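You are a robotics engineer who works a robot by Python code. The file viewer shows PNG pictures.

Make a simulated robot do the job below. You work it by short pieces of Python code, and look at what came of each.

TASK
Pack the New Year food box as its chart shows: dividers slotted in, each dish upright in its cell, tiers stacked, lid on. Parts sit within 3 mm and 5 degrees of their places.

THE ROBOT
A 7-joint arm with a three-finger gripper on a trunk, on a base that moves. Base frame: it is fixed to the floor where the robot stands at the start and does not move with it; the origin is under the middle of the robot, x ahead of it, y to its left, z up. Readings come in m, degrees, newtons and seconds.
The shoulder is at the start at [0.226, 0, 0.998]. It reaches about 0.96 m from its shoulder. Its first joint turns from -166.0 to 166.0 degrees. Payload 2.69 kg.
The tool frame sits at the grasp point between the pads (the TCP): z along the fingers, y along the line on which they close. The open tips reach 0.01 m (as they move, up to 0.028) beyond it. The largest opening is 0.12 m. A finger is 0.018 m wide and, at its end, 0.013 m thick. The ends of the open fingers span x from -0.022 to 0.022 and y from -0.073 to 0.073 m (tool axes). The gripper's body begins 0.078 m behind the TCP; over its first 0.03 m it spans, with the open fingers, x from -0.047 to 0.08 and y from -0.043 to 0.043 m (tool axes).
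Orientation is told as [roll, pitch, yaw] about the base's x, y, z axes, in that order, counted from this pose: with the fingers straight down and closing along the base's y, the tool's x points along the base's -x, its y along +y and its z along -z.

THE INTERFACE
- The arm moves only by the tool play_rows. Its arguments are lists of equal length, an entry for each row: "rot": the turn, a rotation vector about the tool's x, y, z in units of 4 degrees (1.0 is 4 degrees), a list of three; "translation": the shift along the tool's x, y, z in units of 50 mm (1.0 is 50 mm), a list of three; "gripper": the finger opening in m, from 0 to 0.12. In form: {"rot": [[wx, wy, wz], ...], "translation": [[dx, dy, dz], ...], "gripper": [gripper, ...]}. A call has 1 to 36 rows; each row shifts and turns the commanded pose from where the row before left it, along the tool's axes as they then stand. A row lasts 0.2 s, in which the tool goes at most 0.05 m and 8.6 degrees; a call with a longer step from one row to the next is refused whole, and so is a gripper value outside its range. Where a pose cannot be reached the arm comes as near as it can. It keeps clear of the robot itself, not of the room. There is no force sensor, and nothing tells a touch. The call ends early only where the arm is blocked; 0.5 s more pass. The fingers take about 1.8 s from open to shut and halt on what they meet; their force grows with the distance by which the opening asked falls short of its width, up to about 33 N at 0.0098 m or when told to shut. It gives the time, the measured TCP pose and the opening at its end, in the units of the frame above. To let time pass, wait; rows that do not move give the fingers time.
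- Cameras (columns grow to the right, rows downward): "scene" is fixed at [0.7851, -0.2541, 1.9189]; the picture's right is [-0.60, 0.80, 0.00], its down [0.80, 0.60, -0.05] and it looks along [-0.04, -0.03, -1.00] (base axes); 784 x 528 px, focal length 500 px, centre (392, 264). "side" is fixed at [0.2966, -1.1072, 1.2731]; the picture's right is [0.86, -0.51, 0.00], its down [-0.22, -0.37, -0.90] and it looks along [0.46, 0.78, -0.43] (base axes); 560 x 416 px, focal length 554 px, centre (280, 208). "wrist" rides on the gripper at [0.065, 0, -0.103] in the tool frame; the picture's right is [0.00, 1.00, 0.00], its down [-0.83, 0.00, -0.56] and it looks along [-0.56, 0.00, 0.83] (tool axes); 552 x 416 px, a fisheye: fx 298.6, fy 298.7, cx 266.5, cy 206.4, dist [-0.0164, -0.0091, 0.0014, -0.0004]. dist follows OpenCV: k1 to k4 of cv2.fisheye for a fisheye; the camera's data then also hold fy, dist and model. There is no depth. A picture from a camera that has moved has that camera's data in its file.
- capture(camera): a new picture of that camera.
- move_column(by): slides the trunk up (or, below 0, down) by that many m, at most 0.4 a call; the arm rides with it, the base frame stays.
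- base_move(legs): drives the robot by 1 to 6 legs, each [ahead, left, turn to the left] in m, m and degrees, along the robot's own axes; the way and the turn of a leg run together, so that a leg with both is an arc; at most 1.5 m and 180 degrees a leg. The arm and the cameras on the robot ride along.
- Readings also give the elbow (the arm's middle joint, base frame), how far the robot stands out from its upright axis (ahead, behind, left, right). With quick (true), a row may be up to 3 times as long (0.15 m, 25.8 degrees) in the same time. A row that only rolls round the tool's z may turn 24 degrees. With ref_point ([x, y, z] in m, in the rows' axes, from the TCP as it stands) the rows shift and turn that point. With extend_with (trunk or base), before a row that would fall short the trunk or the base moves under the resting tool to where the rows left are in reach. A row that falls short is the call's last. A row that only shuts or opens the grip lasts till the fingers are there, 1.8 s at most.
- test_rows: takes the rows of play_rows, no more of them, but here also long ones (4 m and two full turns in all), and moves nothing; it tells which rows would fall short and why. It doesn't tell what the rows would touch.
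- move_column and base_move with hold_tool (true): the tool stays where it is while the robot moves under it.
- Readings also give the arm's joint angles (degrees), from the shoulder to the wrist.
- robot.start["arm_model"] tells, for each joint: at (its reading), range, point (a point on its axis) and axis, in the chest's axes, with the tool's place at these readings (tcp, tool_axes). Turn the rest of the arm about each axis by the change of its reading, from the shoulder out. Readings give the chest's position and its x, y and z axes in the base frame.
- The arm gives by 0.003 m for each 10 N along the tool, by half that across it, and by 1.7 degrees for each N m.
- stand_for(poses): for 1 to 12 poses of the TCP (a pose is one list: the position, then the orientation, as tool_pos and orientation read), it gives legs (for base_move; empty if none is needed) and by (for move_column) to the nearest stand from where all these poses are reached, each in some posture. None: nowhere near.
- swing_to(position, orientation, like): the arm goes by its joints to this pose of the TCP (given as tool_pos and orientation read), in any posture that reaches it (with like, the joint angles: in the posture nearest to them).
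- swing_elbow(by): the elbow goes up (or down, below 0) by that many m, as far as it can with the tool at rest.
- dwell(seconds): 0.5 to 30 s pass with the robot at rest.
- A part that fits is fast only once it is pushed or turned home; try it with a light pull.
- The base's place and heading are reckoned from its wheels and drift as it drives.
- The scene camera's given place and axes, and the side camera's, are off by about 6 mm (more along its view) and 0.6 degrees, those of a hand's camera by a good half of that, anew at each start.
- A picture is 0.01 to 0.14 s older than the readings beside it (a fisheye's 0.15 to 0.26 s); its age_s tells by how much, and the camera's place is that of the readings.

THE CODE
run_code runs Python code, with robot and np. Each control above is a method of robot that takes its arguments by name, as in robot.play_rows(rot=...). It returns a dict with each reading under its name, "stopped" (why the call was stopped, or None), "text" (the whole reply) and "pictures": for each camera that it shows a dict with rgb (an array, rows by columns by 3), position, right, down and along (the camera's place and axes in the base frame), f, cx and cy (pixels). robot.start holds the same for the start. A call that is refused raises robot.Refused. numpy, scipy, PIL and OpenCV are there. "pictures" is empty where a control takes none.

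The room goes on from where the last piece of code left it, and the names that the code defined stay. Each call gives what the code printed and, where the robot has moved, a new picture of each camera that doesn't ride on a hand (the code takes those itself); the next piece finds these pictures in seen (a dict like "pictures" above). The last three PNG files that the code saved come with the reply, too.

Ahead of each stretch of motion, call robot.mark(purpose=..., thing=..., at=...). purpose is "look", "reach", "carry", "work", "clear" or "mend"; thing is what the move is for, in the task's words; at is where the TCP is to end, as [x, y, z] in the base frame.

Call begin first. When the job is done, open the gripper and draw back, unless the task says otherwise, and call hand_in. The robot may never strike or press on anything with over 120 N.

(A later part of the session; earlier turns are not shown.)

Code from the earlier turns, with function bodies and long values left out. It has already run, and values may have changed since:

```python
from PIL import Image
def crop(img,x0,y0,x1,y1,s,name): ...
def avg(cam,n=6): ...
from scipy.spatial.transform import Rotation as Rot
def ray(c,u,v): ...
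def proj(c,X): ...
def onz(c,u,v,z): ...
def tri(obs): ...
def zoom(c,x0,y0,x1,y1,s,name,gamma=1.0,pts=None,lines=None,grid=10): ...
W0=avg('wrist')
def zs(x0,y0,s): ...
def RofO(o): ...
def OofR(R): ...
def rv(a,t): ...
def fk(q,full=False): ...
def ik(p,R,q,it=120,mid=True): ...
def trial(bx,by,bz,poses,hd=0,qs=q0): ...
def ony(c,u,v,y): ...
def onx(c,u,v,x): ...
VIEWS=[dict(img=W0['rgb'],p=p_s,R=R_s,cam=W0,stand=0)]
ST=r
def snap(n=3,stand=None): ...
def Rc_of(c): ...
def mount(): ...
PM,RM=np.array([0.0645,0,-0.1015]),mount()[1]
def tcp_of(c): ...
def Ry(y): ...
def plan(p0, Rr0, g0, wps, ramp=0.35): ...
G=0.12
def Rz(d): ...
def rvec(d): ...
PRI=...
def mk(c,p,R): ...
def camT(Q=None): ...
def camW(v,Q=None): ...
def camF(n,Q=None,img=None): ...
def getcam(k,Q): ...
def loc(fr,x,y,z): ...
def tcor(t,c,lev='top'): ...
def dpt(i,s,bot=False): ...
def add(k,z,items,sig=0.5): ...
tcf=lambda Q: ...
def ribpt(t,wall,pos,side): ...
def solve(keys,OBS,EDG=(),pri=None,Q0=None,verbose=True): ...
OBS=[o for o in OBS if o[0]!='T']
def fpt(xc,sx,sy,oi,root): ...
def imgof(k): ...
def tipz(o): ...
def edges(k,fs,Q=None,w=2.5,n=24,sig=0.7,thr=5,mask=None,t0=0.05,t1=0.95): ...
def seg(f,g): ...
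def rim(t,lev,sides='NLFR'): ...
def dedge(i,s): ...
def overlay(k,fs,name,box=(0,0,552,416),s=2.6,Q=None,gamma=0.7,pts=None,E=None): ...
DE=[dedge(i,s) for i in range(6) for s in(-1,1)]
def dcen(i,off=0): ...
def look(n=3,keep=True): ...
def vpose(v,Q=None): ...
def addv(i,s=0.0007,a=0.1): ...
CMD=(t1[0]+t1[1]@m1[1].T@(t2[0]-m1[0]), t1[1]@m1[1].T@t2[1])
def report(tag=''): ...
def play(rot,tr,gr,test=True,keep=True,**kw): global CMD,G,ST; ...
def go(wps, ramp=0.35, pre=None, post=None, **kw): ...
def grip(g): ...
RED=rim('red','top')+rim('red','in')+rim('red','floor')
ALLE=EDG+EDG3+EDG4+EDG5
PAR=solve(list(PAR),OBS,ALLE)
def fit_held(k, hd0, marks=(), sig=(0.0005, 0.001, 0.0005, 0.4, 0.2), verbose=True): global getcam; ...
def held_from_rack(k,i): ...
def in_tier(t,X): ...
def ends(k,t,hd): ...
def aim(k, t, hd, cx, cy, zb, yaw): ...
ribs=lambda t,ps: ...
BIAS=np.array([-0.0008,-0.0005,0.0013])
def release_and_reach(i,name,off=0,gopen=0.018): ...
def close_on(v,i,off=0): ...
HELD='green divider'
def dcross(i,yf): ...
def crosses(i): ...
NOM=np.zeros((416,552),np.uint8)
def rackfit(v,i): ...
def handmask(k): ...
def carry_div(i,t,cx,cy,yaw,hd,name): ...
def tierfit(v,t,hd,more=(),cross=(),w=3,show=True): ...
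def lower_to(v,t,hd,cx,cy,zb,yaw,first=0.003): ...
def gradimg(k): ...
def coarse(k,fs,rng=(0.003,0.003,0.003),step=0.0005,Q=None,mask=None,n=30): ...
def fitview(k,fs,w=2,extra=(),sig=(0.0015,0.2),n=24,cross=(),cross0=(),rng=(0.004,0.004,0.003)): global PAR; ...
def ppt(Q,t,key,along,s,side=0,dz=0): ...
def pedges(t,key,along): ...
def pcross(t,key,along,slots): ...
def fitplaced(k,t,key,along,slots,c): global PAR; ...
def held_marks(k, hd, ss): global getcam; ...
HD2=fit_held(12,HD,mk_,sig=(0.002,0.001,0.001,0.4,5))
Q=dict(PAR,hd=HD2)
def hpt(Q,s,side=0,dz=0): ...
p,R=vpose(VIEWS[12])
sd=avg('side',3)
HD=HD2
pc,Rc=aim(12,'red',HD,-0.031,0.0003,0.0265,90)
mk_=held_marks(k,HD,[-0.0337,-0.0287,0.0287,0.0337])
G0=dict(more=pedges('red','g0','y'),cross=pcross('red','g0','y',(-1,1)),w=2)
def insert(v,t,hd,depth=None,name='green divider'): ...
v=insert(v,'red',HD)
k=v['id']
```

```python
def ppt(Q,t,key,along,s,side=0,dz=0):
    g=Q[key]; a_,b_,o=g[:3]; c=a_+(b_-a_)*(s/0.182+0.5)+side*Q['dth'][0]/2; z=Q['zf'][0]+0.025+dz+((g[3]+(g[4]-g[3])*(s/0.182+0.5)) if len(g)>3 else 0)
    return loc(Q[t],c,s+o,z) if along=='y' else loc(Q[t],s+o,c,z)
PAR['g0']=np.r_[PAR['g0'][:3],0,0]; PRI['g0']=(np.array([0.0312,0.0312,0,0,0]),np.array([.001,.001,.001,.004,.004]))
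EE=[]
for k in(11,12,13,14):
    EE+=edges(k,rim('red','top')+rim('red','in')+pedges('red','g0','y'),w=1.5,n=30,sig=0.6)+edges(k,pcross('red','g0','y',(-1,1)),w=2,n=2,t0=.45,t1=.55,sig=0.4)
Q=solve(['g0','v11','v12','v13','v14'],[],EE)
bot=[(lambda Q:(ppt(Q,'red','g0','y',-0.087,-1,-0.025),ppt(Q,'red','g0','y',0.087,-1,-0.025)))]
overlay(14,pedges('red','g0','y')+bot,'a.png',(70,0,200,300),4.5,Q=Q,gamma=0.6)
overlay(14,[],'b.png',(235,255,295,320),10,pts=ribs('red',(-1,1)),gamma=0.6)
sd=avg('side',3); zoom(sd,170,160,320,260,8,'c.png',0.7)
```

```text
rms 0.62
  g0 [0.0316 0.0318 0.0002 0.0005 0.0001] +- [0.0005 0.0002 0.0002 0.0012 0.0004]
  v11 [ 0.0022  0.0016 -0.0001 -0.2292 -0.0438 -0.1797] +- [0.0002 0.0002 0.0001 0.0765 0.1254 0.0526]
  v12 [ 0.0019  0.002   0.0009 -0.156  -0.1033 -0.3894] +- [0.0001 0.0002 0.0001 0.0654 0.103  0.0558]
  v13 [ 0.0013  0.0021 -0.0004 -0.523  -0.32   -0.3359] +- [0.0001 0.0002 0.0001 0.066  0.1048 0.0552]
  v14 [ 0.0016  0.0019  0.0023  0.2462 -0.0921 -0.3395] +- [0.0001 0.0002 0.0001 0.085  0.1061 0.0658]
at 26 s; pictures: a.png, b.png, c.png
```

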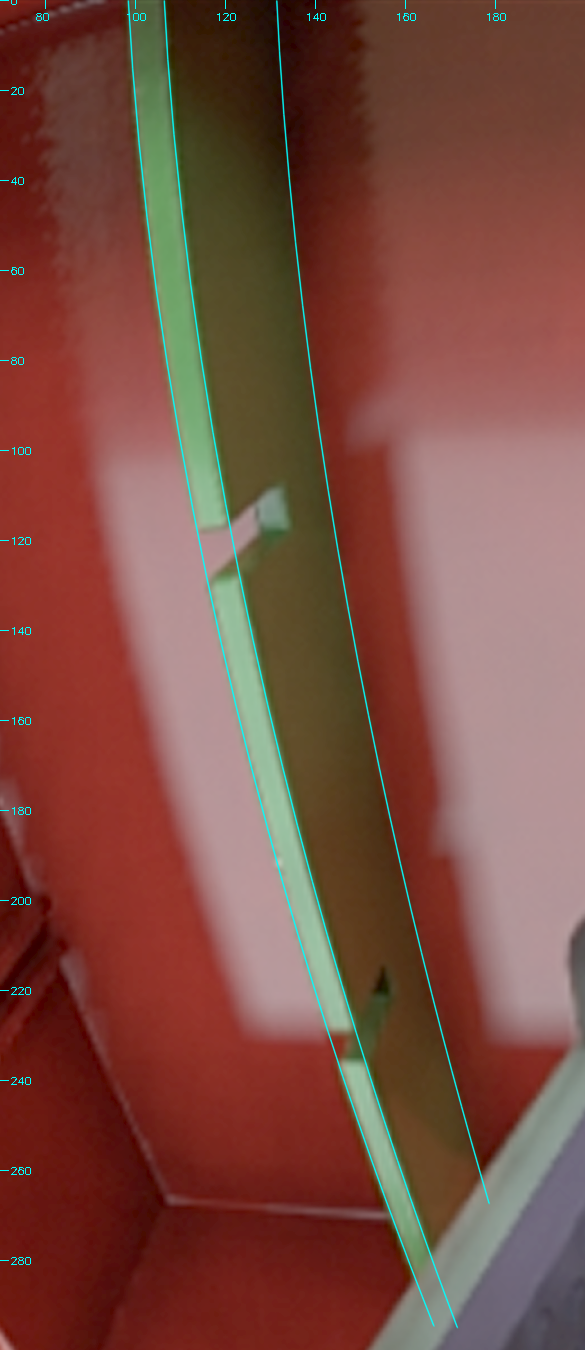

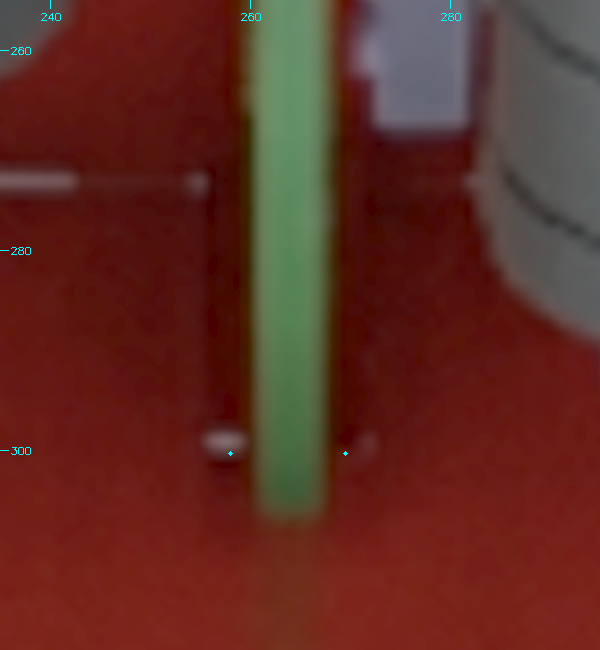

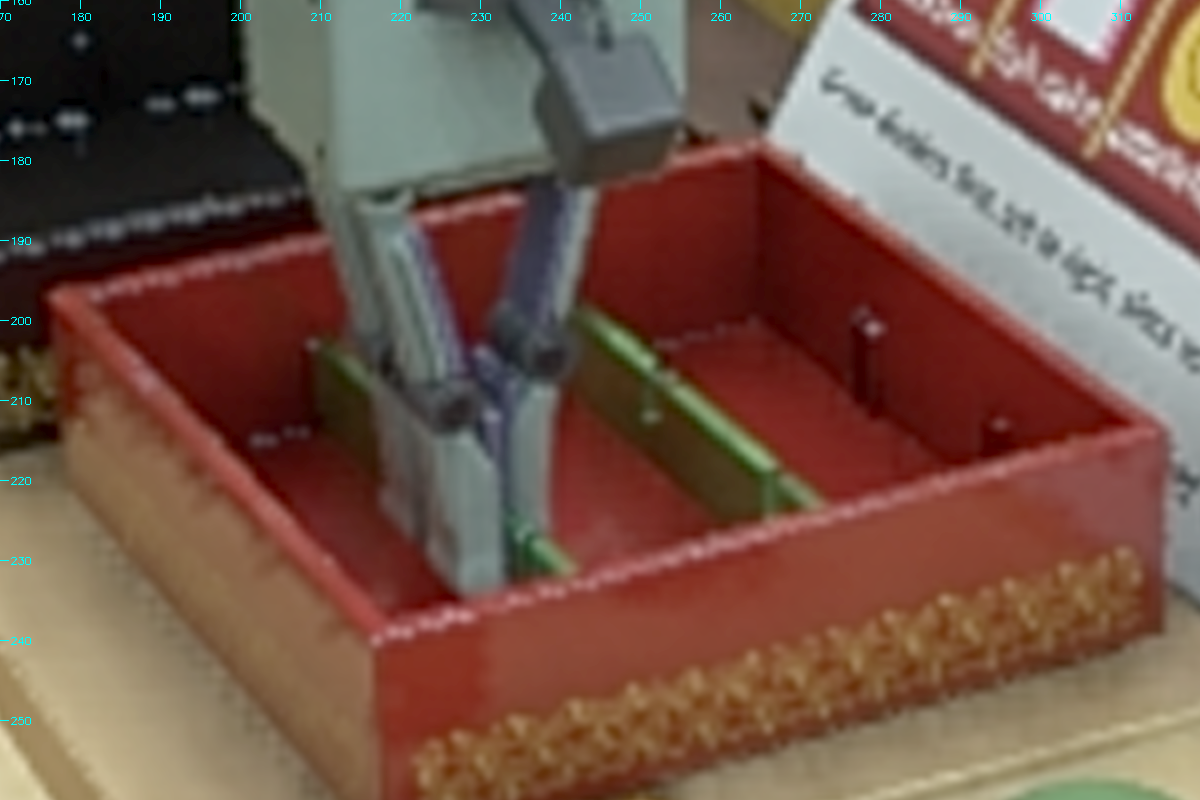

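```python
r=robot.capture(camera='wrist'); d=r['pictures']['wrist']; print(d['position'],d['age_s'],VIEWS[14]['cam']['position'])
zoom(d,235,255,295,320,10,'a.png',0.6)
print(np.abs(d['rgb'].astype(float)-VIEWS[14]['img']).mean())
```

```text
[ 0.6805 -0.3383  0.9037] 0.245 [ 0.6805 -0.3383  0.9037]
5.880122689056113
at 26 s; pictures: a.png
```

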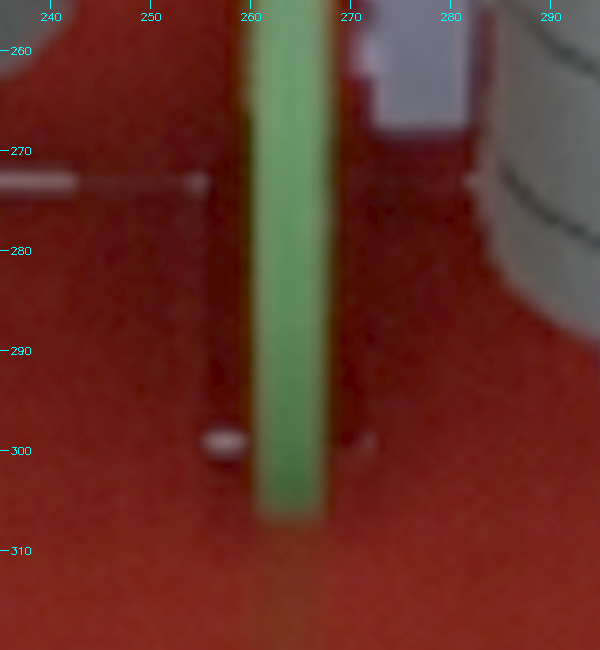

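```python
def wait(s=0.5):
    global ST
    ST=robot.dwell(seconds=s); v=look(); v['cmd']=CMD; report('[dwell]'); return v
v=wait()
E=tierfit(v,'red',HD,**G0)
overlay(v['id'],[],'b.png',(235,255,295,320),10,pts=ribs('red',(-1,1)),gamma=0.6)
```

```text
[dwell] t 26.4 cmd [ 0.6831 -0.2674  0.8026] [ 0.15 -3.13 88.7 ] cam-cmd [-1.8 -1.6  2.8] [-0.37  0.27  0.02] read-cmd [-1.2 -1.1  1.6] open 0.0038 q [-18 104  92 117  78  85  -7] 
view 15 [ 1.57  1.54 -1.  ] [-0.05 -0.18 -0.41] n 177 rms 0.35
bottom ends in tier mm [[-31.6, 89.92, 0.46], [-31.55, -91.97, 0.74]] tool [ 0.23 -2.71 88.31] pose-cmd [-0.19 -0.09  1.77]
at 26 s; pictures: scene, side, b.png
```

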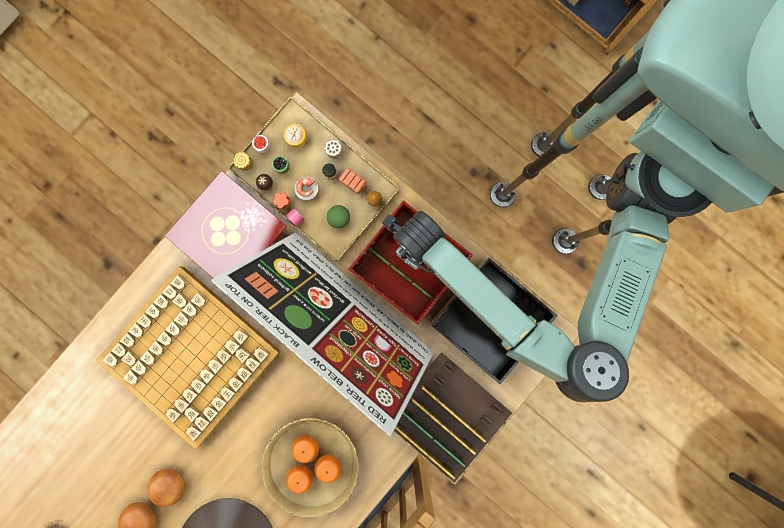

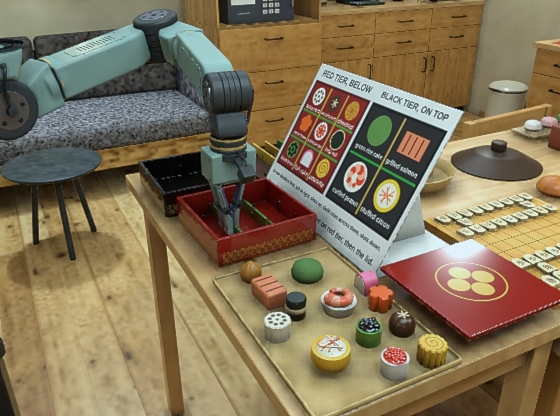

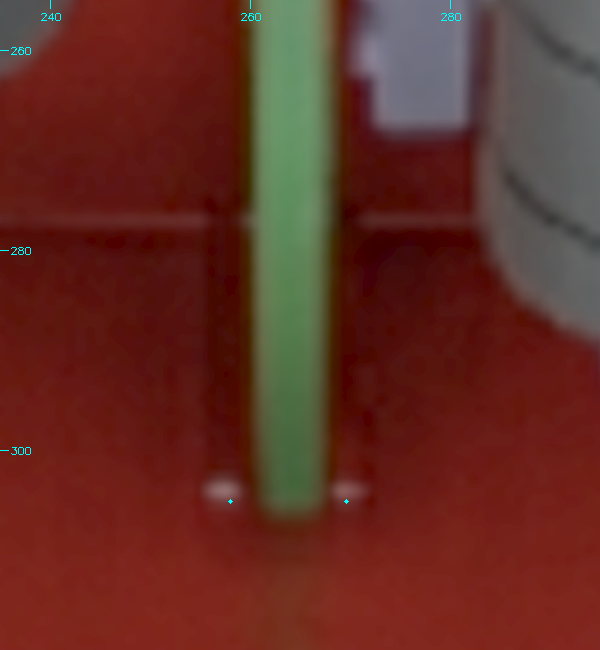

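```python
k=v['id']; c=camW(v)
for s,px in held_marks(k,HD,[-0.091,-0.0337,-0.0287,0.0287,0.0337]): print(s,(in_tier('red',onz(c,*px,PAR['zf'][0]+0.0253))*1000).round(2))
PAR['g0']=np.array([0.0317,0.0317,0.0002,0.0002,0.0002])
for e in edges(k,pcross('red','g0','y',(-1,1)),w=3,n=1,t0=.5,t1=.5): print('g0',(in_tier('red',onz(c,*e[3][0],PAR['zf'][0]+0.0252))*1000).round(2))
zoom(v['cam'],360,90,440,250,7,'a.png',0.6,pts=proj(c,np.array(ribs('red',(-1,1)))))
zoom(v['cam'],10,100,90,260,7,'b.png',0.6,pts=proj(c,np.array(ribs('red',(-1,1)))))
```

```text
-0.091 [-31.49  90.59  25.3 ]
-0.0337 [-31.48  32.87  25.3 ]
-0.0287 [-31.48  27.76  25.3 ]
0.0287 [-31.46 -29.66  25.3 ]
0.0337 [-31.46 -34.37  25.3 ]
g0 [ 31.62 -34.3   25.2 ]
g0 [ 31.68 -28.65  25.2 ]
g0 [31.66 28.75 25.2 ]
g0 [31.67 33.8  25.2 ]
at 26 s; pictures: a.png, b.png
```

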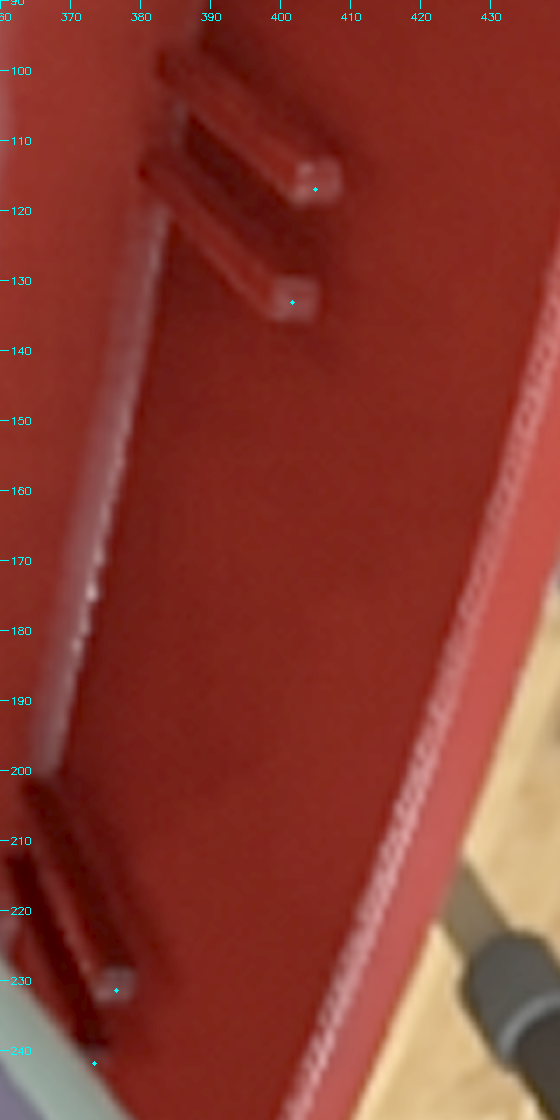

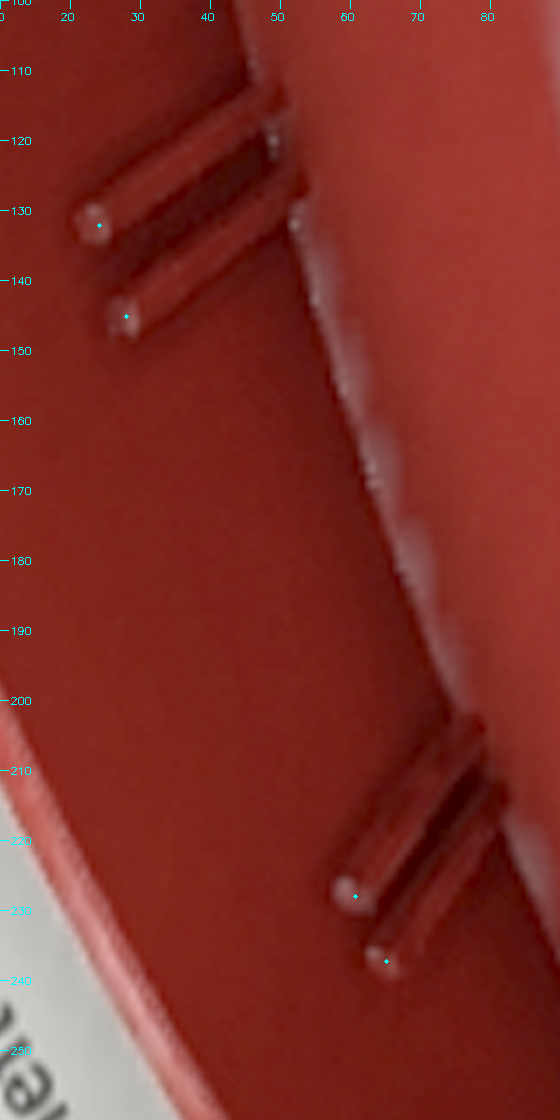

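```python
def go(wps,ramp=0.35,pre=None,post=None,settle=0,**kw):
    rot,tr,gr=plan(*CMD,G if pre is None else pre,wps,ramp)
    Z=[[0,0,0]]
    if pre is not None: rot,tr,gr=Z+rot,Z+tr,[pre]+gr
    if post is not None: rot,tr,gr=rot+Z,tr+Z,gr+[post]
    if settle: rot,tr,gr=rot+Z*settle,tr+Z*settle,gr+[gr[-1]]*settle
    return play(rot,tr,gr,**kw)
v=go([dict(p=CMD[0]+[0.0002,0.0009,0],v=0.01)],settle=3)
E=tierfit(v,'red',HD,**G0); k=v['id']; c=camW(v)
for s,px in held_marks(k,HD,[-0.091,-0.0337,-0.0287,0.0287,0.0337]): print(s,(in_tier('red',onz(c,*px,PAR['zf'][0]+0.0253))*1000).round(2))
for e in edges(k,pcross('red','g0','y',(-1,1)),w=3,n=1,t0=.5,t1=.5): print('g0',(in_tier('red',onz(c,*e[3][0],PAR['zf'][0]+0.0252))*1000).round(2))
```

```text
[4 rows] t 27.3 cmd [ 0.6833 -0.2665  0.8026] [ 0.15 -3.13 88.7 ] cam-cmd [-1.8 -2.2  2.4] [-0.39  0.09  0.1 ] read-cmd [-2.6 -1.4  0.7] open 0.0038 q [-18 104  92 118  78  85  -7] 
view 16 [ 1.42  2.06 -0.61] [-0.03 -0.03 -0.48] n 177 rms 0.34
bottom ends in tier mm [[-31.57, 90.83, 0.45], [-31.48, -91.07, 0.71]] tool [ 0.2  -2.71 88.32] pose-cmd [-0.34 -0.09  1.75]
-0.091 [-31.48  91.46  25.3 ]
-0.0337 [-31.46  33.76  25.3 ]
-0.0287 [-31.45  28.64  25.3 ]
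0.0287 [-31.43 -28.76  25.3 ]
0.0337 [-31.42 -33.47  25.3 ]
g0 [ 31.66 -33.94  25.2 ]
g0 [ 31.72 -28.31  25.2 ]
g0 [31.71 28.93 25.2 ]
g0 [31.73 34.   25.2 ]
at 27 s; pictures: scene, side
```

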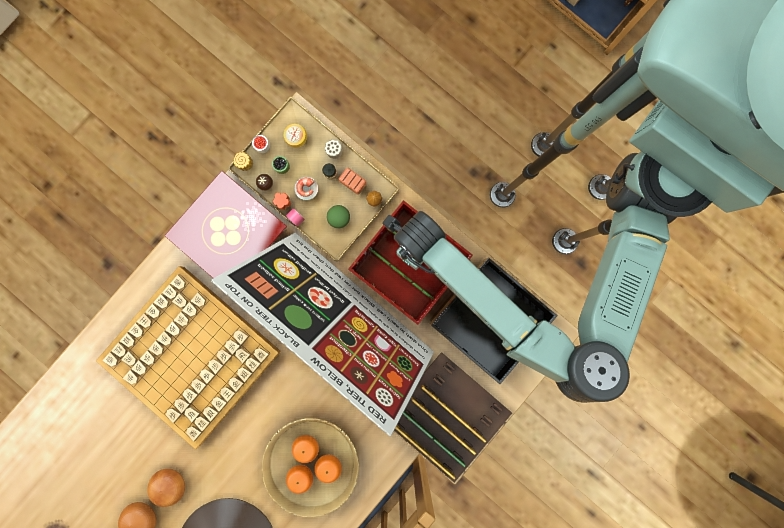

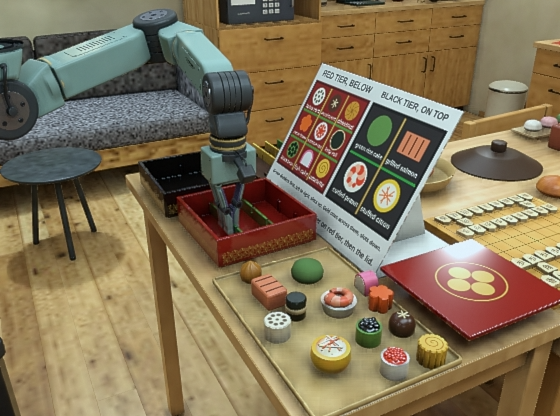

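```python
def anchor(t,ks):
    # move the tier's model so that these views agree with the commanded poses
    global PAR
    D=[]
    for k in ks:
        p,R=vpose(VIEWS[k]); cp,cR=VIEWS[k]['cmd']; a_=Rot.from_matrix(cR@R.T).as_rotvec(degrees=True)[2]
        c=Rz(a_)@(np.r_[PAR[t][:2],p[2]]-p)+cp+BIAS; D.append([c[0],c[1],PAR[t][2]+a_])
    PAR=dict(PAR); print(t,PAR[t].round(4),'->',np.mean(D,0).round(4)); PAR[t]=np.mean(D,0)
anchor('red',[13,15,16])
PAR['g1']=np.array([-0.0314,-0.0314,0.0,0.0002,0.0002]); PRI['g1']=(np.array([-0.0312,-0.0312,0,0,0]),np.array([.001,.001,.001,.001,.001]))
PRI['g0']=(np.array([0.0312,0.0312,0,0,0]),np.array([.001,.001,.001,.001,.001]))
def release_and_reach(i,name,off=0,gopen=0.018):
    p=CMD[0]; c0=dcen(i,off); yw=PAR['rack'][2]+90; tg=np.r_[c0[:2],0.8025]-BIAS
    robot.mark(purpose='clear',thing=HELD,at=(p+[0,0,0.05]).tolist())
    grip(gopen)
    robot.mark(purpose='reach',thing=name,at=tg.tolist())
    w=[dict(p=p+[0,0,0.02],v=0.12,r=0.004),dict(p=[p[0],p[1],0.88],r=0.03,g=0.02)]
    if i>=2: w.append(dict(p=[0.83,tg[1]+0.005,0.88],R=Ry(yw),r=0.06))
    w+=[dict(p=tg+[0,0,0.065],R=Ry(yw),r=0.03),dict(p=tg+[0,0,0.025],v=0.15,r=0.002),dict(p=tg,v=0.07)]
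    return go(w,settle=3)
LEFT=[2,3,4,5]
def rackfit(v,i):
    k=v['id']; E=fitview(k,[dedge(j,s) for j in LEFT for s in(-1,1)],w=2,n=16,cross=[c for j in LEFT if j!=i for c in crosses(j)],cross0=crosses(i),rng=(0.003,0,0.002))
    h=held_from_rack(k,i); print('divider in tool',(h[:3]*1000).round(2),h[3:].round(2)); return h
v=release_and_reach(4,'green divider')
h=rackfit(v,4)
overlay(v['id'],DE[4:]+[c for j in LEFT for c in crosses(j)],'a.png',(0,0,552,340),2.6)
```

```text
red [ 0.7147 -0.2659 -1.7772] -> [ 0.714  -0.2666 -1.4253]
[1 rows] t 27.9 cmd [ 0.6833 -0.2665  0.8026] [ 0.15 -3.13 88.7 ] cam-cmd [-0.2 -0.3  2.5] [-0.03 -0.22 -0.  ] read-cmd [-0.5 -0.6  0.5] open 0.0179 q [-18 104  92 118  79  85  -7] 
[20 rows] t 32.0 cmd [0.9943 0.0087 0.8012] [ 0.    0.   86.58] cam-cmd [-1.  -1.3  1.2] [-0.12 -0.01  0.2 ] read-cmd [-1.8 -0.4  0.5] open 0.0197 q [-34  94  90  67  86  91  60] 
view 18 [ 0.5   0.58 -0.51] [ 0.02  0.08 -0.02] n 78 rms 0.31
divider in tool [-0.33  0.31 11.25] [0.18 0.11]
at 32 s; pictures: scene, side, a.png
```

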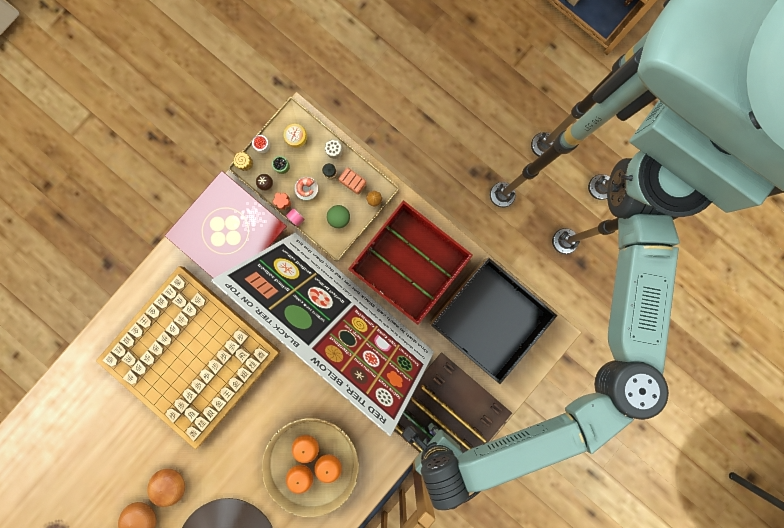

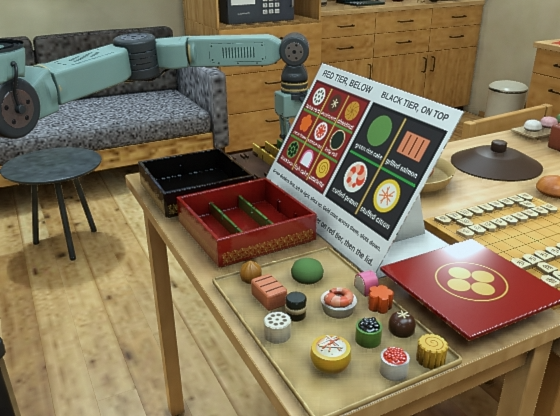

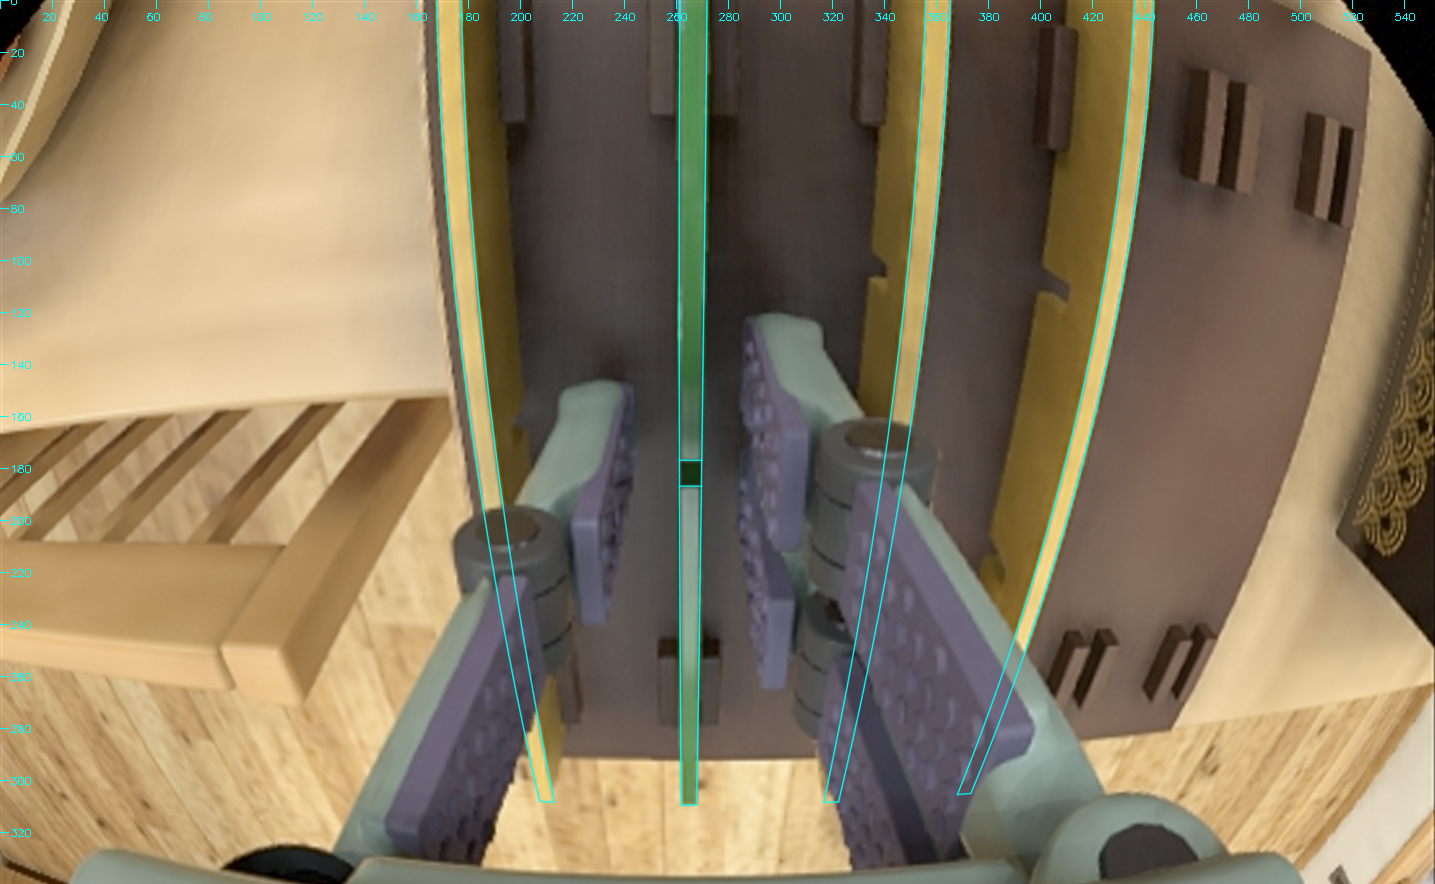

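```python
def carry_div(i,t,cx,cy,yaw,hd,name,zb=0.054):
    Q=dict(PAR,hd=hd); Rd=rvec([0,0,hd[3]])@rvec([0,-hd[4],0]); Rw=Ry(PAR[t][2]+yaw)@Rd.T
    tg=loc(PAR[t],cx,cy,PAR['zf'][0]+zb)-Rw@hpt(Q,0,0,0.025)-BIAS
    robot.mark(purpose='carry',thing=name,at=(tg-[0,0,zb]).tolist())
    p=CMD[0]; w=[dict(p=p+[0,0,0.02],v=0.10,r=0.004),dict(p=[p[0],p[1],0.882],r=0.03)]
    if i>=2: w.append(dict(p=[0.80,p[1],0.882],r=0.05))
    w+=[dict(p=[tg[0],tg[1],0.882],R=Rw,r=0.02),dict(p=tg,v=0.06)]
    return go(w,pre=0.0,settle=3)
h[1]=-0.0003;h[3]=0.08
v=carry_div(4,'blk',0,0,90,h,'green divider'); k=v['id']; LEFT=[2,3,5]
mk_=held_marks(k,h,[-0.091,-0.0025,0.0025]); print(mk_)
HD=fit_held(k,h,mk_,sig=(0.0004,0.001,0.0003,0.4,0.15))
BLK=rim('blk','top')+rim('blk','in')+rim('blk','floor')
E=tierfit(v,'blk',HD,w=2)
overlay(k,BLK,'a.png',(0,0,552,340),2.6,pts=ribs('blk',(0,)),gamma=0.5)
zoom(v['cam'],0,0,552,340,2.6,'b.png',0.5,grid=20)
```

```text
[16 rows] t 36.0 cmd [ 0.7062 -0.0448  0.8579] [ 0.    0.11 86.77] cam-cmd [-1.7 -1.9  0.5] [ 0.02 -0.09 -0.02] read-cmd [-2.9 -1.4  0.2] open 0.0042 q [-60 101  78 131  74  92  21] 
[(-0.091, array([264.06476018, 309.57410554])), (-0.0025, array([263.99293611, 187.50555117])), (0.0025, array([264.00162378, 176.84512618]))]
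held [-0.38 -0.27 11.08] [0.11 0.08]
view 19 [ 0.04  1.52 -0.32] [-0.15 -0.12  0.17] n 177 rms 0.36
bottom ends in tier mm [[-0.9, 90.98, 52.8], [-0.53, -90.92, 53.27]] tool [-0.22  0.23 86.91] pose-cmd [-1.61 -0.38  0.17]
at 36 s; pictures: scene, side, a.png, b.png
```

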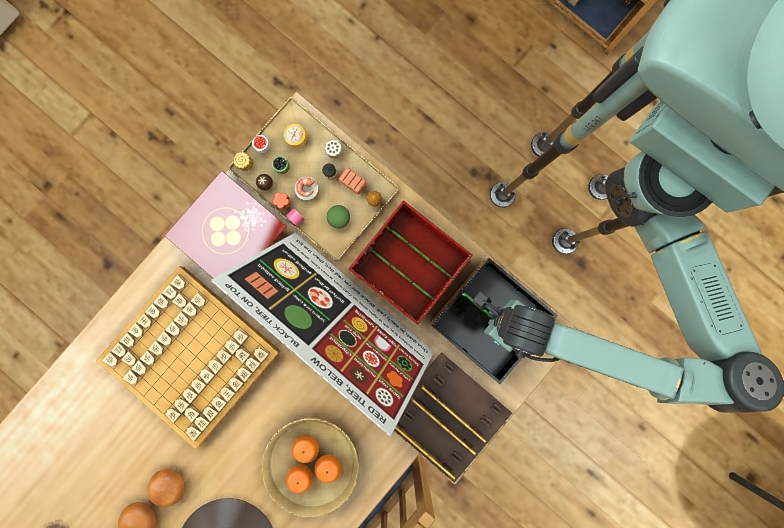

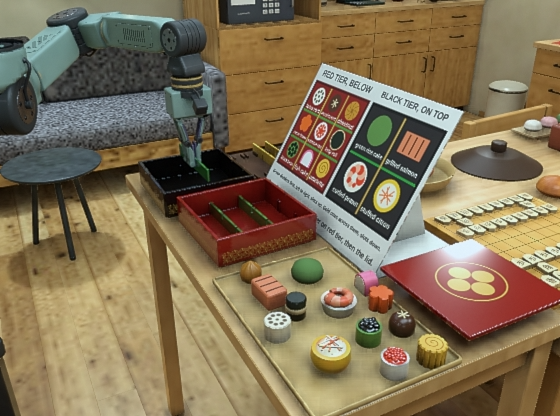

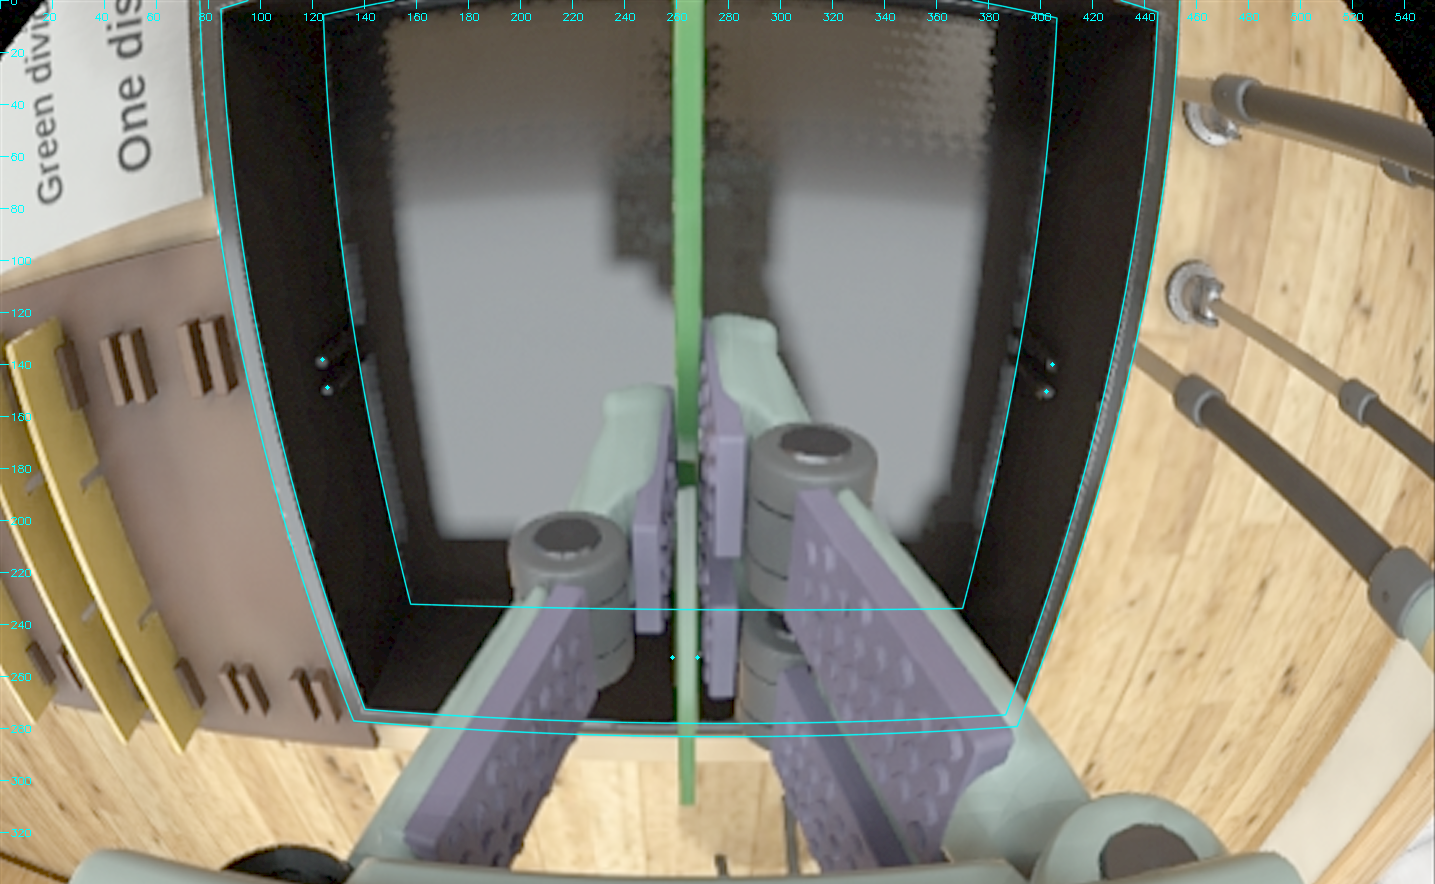

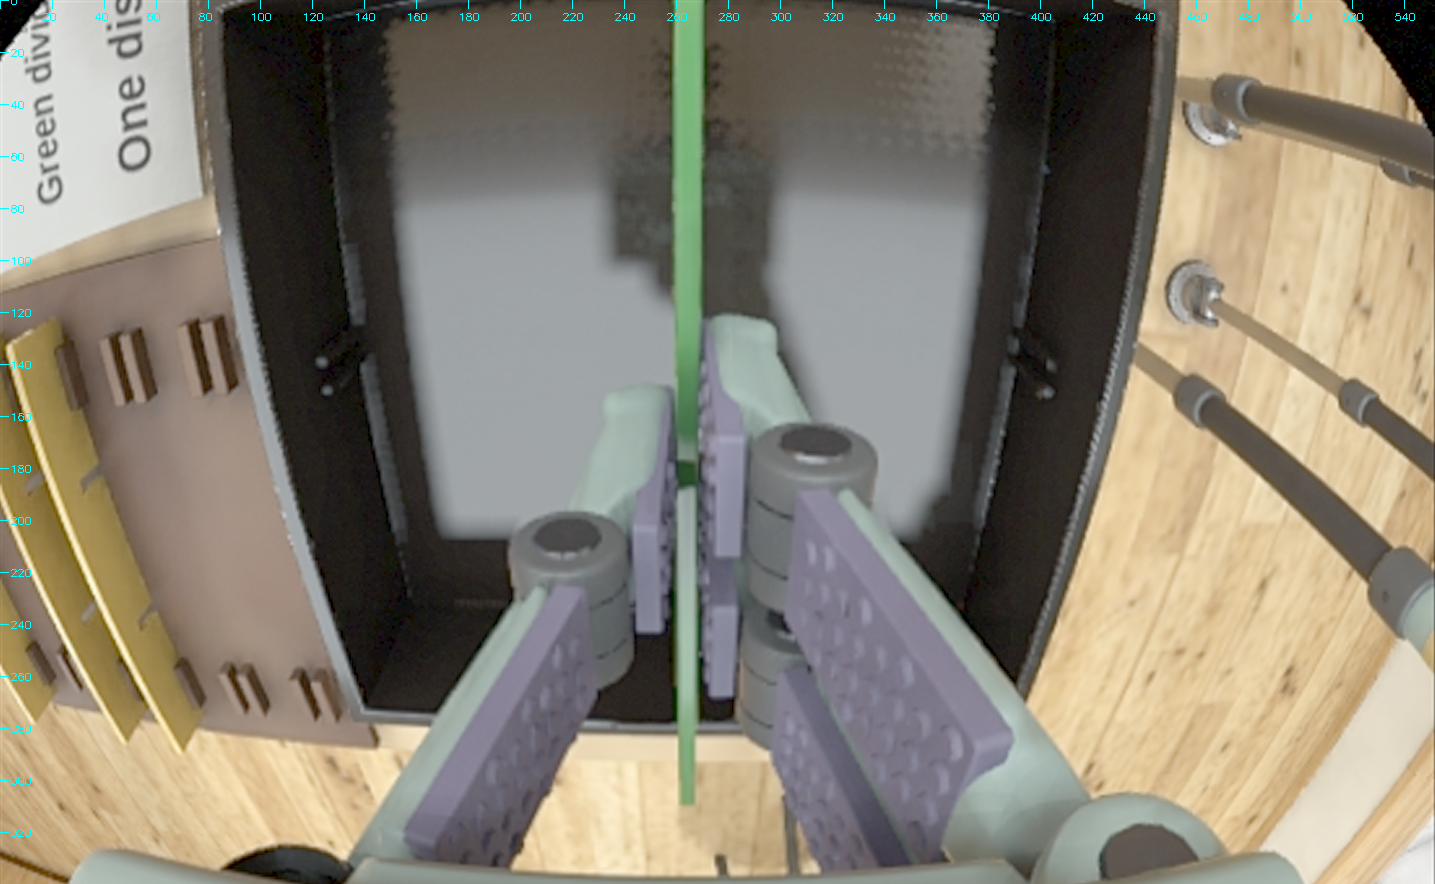

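```python
def panel(k,boxes,s,name,fs=(),pts=None,gamma=0.5,Q=None):
    ims=[]
    for b in boxes:
        overlay(k,list(fs),'_t.png',b,s,pts=pts,gamma=gamma,Q=Q); ims.append(np.array(Image.open('_t.png')))
    H_=max(i.shape[0] for i in ims); ims=[np.pad(i,((0,H_-i.shape[0]),(0,4),(0,0))) for i in ims]
    import os; os.remove('_t.png'); Image.fromarray(np.hstack(ims)).save(name)
panel(k,[(110,120,150,165),(380,120,420,165),(220,245,290,295)],9,'a.png',pts=ribs('blk',(0,)))
panel(k,[(70,0,140,40),(390,0,460,40)],9,'b.png',pts=[tcor('blk',c,l)(PAR) for c in'ABCD' for l in('top','in','floor')],gamma=0.4)
panel(k,[(120,220,180,290),(220,245,290,295)],9,'c.png',fs=BLK,gamma=0.5)
```

```text
at 36 s; pictures: a.png, b.png, c.png
```

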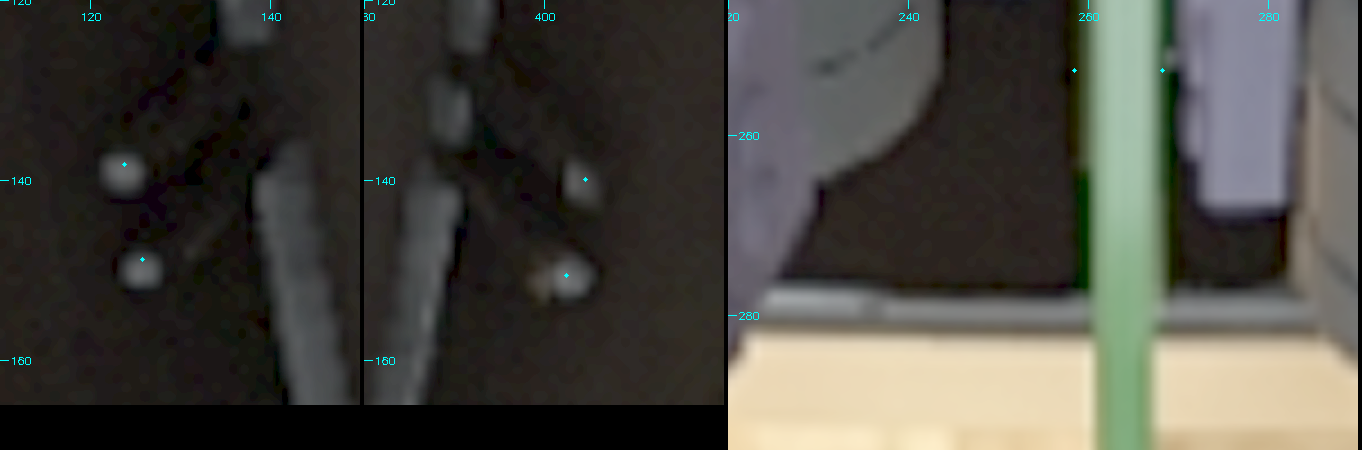

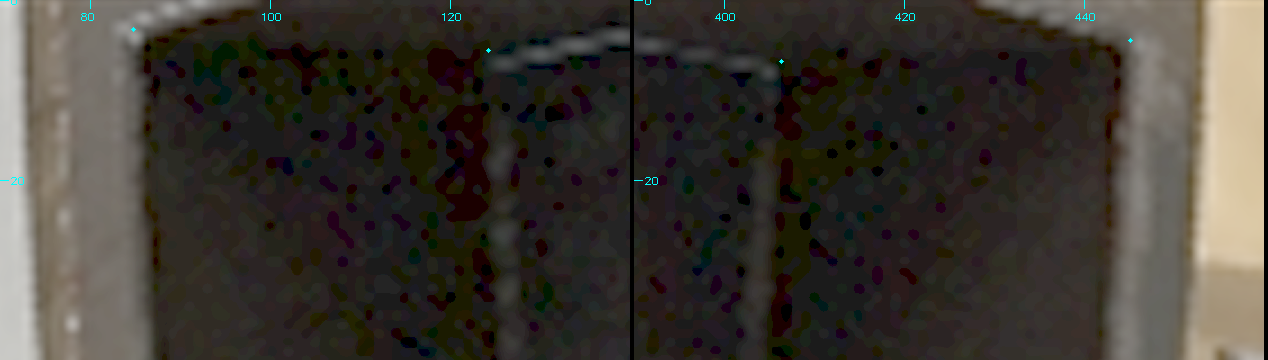

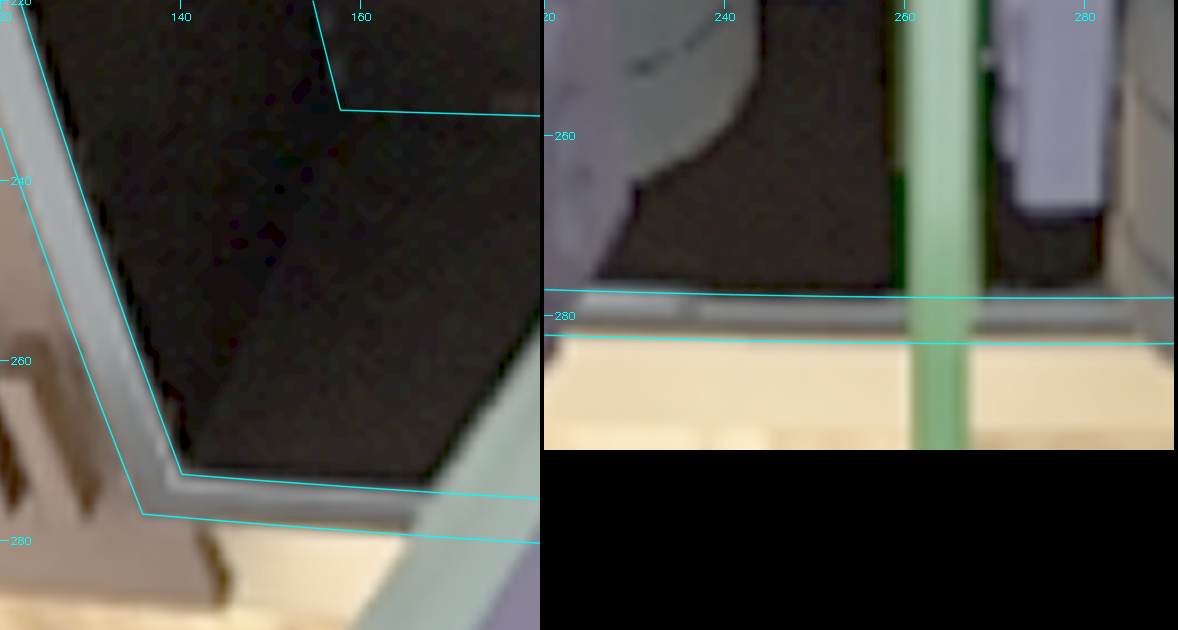

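```python
PAR['intr']=np.zeros(5); PRI['intr']=(np.zeros(5),np.array([0.01,0.004,2,2,0.01]))
def withK(d,Q):
    i=Q['intr']; d['f']=298.6*(1+i[0]); d['fy']=298.7*(1+i[0]+i[1]); d['cx']=266.5+i[2]; d['cy']=206.4+i[3]; d['dist']=W0['dist']+[i[4],0,0,0]; return d
def camT(Q=None):
    Q=Q or PAR; return withK(mk(W0,PM+Q['wt'],rvec(Q['wr'])@RM),Q)
def camW(v,Q=None):
    Q=Q or PAR; p,R=vpose(v,Q); return withK(mk(v['cam'],p+R@(PM+Q['wt']),R@rvec(Q['wr'])@RM),Q)
import time; t_=time.time()
G0e=pedges('red','g0','y'); G0c=pcross('red','g0','y',(-1,1))
PARa=dict(PAR)
# the red tier has moved since view 8: give later views their own tier pose
PAR['red2']=PAR['red'].copy(); PAR['red']=np.array([0.7147,-0.2659,-1.7772])
EE=list(ALLE)
for kk in(11,12,13,15,16):
    EE+=edges(kk,rim('red','top')+rim('red','in')+G0e,w=1.8,n=24,sig=0.6)+edges(kk,G0c,w=2,n=2,t0=.45,t1=.55,sig=0.5)
    PRI['v%d'%kk]=(PAR['v%d'%kk].copy(),np.array([.002]*3+[.25]*3))
EE+=edges(19,rim('blk','top')+rim('blk','in'),w=2,n=30,sig=0.6)
EE+=edges(18,[dedge(j,s) for j in(2,3,4,5) for s in(-1,1)],w=1.5,n=16,sig=0.6)+edges(18,crosses(4),w=2,n=2,t0=.45,t1=.55,sig=0.5,mask=NOM)
EE+=edges(9,[dedge(j,s) for j in(1,2,3,4,5) for s in(-1,1)],w=1.5,n=16,sig=0.6)+edges(9,crosses(1),w=2,n=2,t0=.45,t1=.55,sig=0.5,mask=NOM)+edges(9,crosses(4),w=2,n=2,t0=.45,t1=.55,sig=0.5)
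add(19,zs(110,120,9),[(ribpt('blk','F',0,-1),123,172),(ribpt('blk','F',0,1),141,269)],0.4)
add(19,zs(380-364/9,120,9),[(ribpt('blk','N',0,-1),582,182),(ribpt('blk','N',0,1),570,277)],0.4)
add(19,zs(70,0,9),[(tcor('blk','D','floor'),492,62)],0.6); add(19,zs(390-634/9,0,9),[(tcor('blk','A','floor'),775,70)],0.6)
add(15,zs(360,90,7),[(ribpt('red','N',-1,-1),318,180),(ribpt('red','N',-1,1),294,298),(ribpt('red','N',1,-1),116,984)],0.4)
add(15,zs(10,100,7),[(ribpt('red','F',-1,-1),93,223),(ribpt('red','F',-1,1),123,318),(ribpt('red','F',1,-1),348,892),(ribpt('red','F',1,1),382,961)],0.4)
add(15,zs(235,255,10),[(ribpt('red','L',-1,1),223,489),(ribpt('red','L',-1,-1),346,490)],0.4)
add(13,zs(235,245,10),[(ribpt('red','L',-1,1),232,296),(ribpt('red','L',-1,-1),348,295)],0.4)
keys=['intr','wt','wr','st0','red','blk','S','zt','zf','tw','ztab','rack','pitch','L','zd','zdb','slot','tc','doff','tipz','rootz','rib','toe','dth','hop','g0','sct','scr','sdt','sdr']+['v%d'%i for i in(0,1,2,3,4,5,9,11,12,13,15,16,18,19)]
for i in(2,3,5): PRI['v%d'%i]=(np.array([0,0,0.001,0,0,0]),np.array([.0008,.0008,.0012,.15,.15,.15]))
for i in(9,18,19): PRI['v%d'%i]=(np.zeros(6),np.array([.0008,.0008,.0008,.15,.15,.15]))
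Q=solve(keys,OBS,EE); print(time.time()-t_)
```

```text
rms 0.57
  intr [ 0.0011 -0.0027  0.1079 -0.0209 -0.0004] +- [0.0025 0.001  0.6117 0.6818 0.0014]
  wt [-0.0016  0.0004 -0.0019] +- [0.0004 0.0002 0.0008]
  wr [-0.1788  0.1508  0.0623] +- [0.1035 0.1458 0.1109]
  st0 [0.0014 0.0011 0.0031] +- [0.0012 0.001  0.1357]
  red [ 0.7146 -0.2661 -1.763 ] +- [0.0005 0.0006 0.1208]
  blk [ 0.7056 -0.0453 -3.3481] +- [0.0004 0.0004 0.121 ]
  S [0.1946] +- [0.0004]
  zt [0.8185] +- [0.0009]
  zf [0.7692] +- [0.001]
  tw [0.0056] +- [0.]
  ztab [0.7584] +- [0.0014]
  rack [ 0.8538  0.0159 -3.3969] +- [0.0003 0.0005 0.102 ]
  pitch [0.0348] +- [0.0001]
  L [0.1816] +- [0.0004]
  zd [0.7914] +- [0.0009]
  zdb [0.7666] +- [0.0009]
  slot [0.0312] +- [0.0001]
  tc [0.6024 0.1406] +- [0.001  0.0009]
  doff [-0.0001 -0.0001  0.0001 -0.     -0.      0.0002] +- [0.0002 0.0002 0.0003 0.0002 0.0002 0.0002]
  tipz [0.01   0.0278] +- [0.0006 0.0007]
  rootz [0.046] +- [0.0004]
  rib [0.0038 0.0016 0.0248] +- [0.0001 0.0002 0.0005]
  toe [0.002 0.002] +- [0.0004 0.0003]
  dth [0.0037] +- [0.]
  hop [0.0108] +- [0.0003]
  g0 [0.0318 0.0316 0.0003 0.0001 0.0006] +- [0.0004 0.0002 0.0002 0.0008 0.0006]
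  sct [ 0.0017 -0.0007 -0.0071] +- [0.0047 0.0048 0.0026]
  scr [-0.3926  0.0082 -0.0073] +- [0.249  0.239  0.1137]
  sdt [ 0.0024 -0.001  -0.0051] +- [0.0034 0.0035 0.004 ]
  sdr [-0.0282  0.3986 -0.1827] +- [0.1696 0.2115 0.1384]
  v0 [ 0.0001  0.0001  0.0002  0.0049 -0.0119  0.0088] +- [0.0007 0.0007 0.0006 0.091  0.086  0.0953]
  v1 [-0.0002 -0.0001  0.0006 -0.0254 -0.0258  0.0077] +- [0.0006 0.0005 0.0006 0.0795 0.0816 0.0645]
  v2 [-0.0004 -0.0005  0.0001  0.1101  0.1356 -0.1771] +- [0.0003 0.0004 0.0004 0.1008 0.0857 0.0636]
  v3 [ 0.0002 -0.0005  0.002  -0.0591 -0.0282  0.0629] +- [0.0003 0.0004 0.0004 0.0832 0.0813 0.0653]
  v4 [ 0.0002 -0.0007 -0.0003 -0.0517 -0.0525  0.0111] +- [0.0003 0.0004 0.0004 0.0895 0.0913 0.0741]
  v5 [-0.0002  0.0002  0.0002 -0.0907 -0.055  -0.0229] +- [0.0005 0.0005 0.0004 0.1022 0.135  0.0903]
  v9 [ 0.0002  0.0012 -0.0006  0.1061 -0.0206  0.0121] +- [0.0003 0.0004 0.0004 0.0949 0.0926 0.072 ]
  v11 [ 0.0021  0.0017  0.0002 -0.3135 -0.0069 -0.1798] +- [0.0005 0.0006 0.0004 0.1007 0.1478 0.0969]
  v12 [ 0.0018  0.002   0.0012 -0.2489 -0.1171 -0.4401] +- [0.0005 0.0006 0.0004 0.0886 0.1167 0.0973]
  v13 [ 0.0013  0.0021 -0.     -0.5442 -0.2892 -0.3532] +- [0.0005 0.0006 0.0004 0.0858 0.1102 0.0949]
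  v15 [ 0.0016  0.0016 -0.0006  0.0407 -0.0408 -0.3929] +- [0.0005 0.0006 0.0004 0.0917 0.0999 0.0925]
  v16 [ 0.0015  0.002  -0.0002 -0.0391  0.0391 -0.4757] +- [0.0005 0.0006 0.0004 0.0989 0.1207 0.0995]
  v18 [-0.0002  0.0001 -0.0001  0.0152  0.0726 -0.0051] +- [0.0005 0.0005 0.0004 0.1061 0.1357 0.0754]
  v19 [ 0.0001  0.0007  0.0001 -0.0817 -0.0156  0.0904] +- [0.0004 0.0005 0.0004 0.0881 0.1184 0.0964]
58.97803473472595
at 36 s; pictures: none, as the robot has not moved
```

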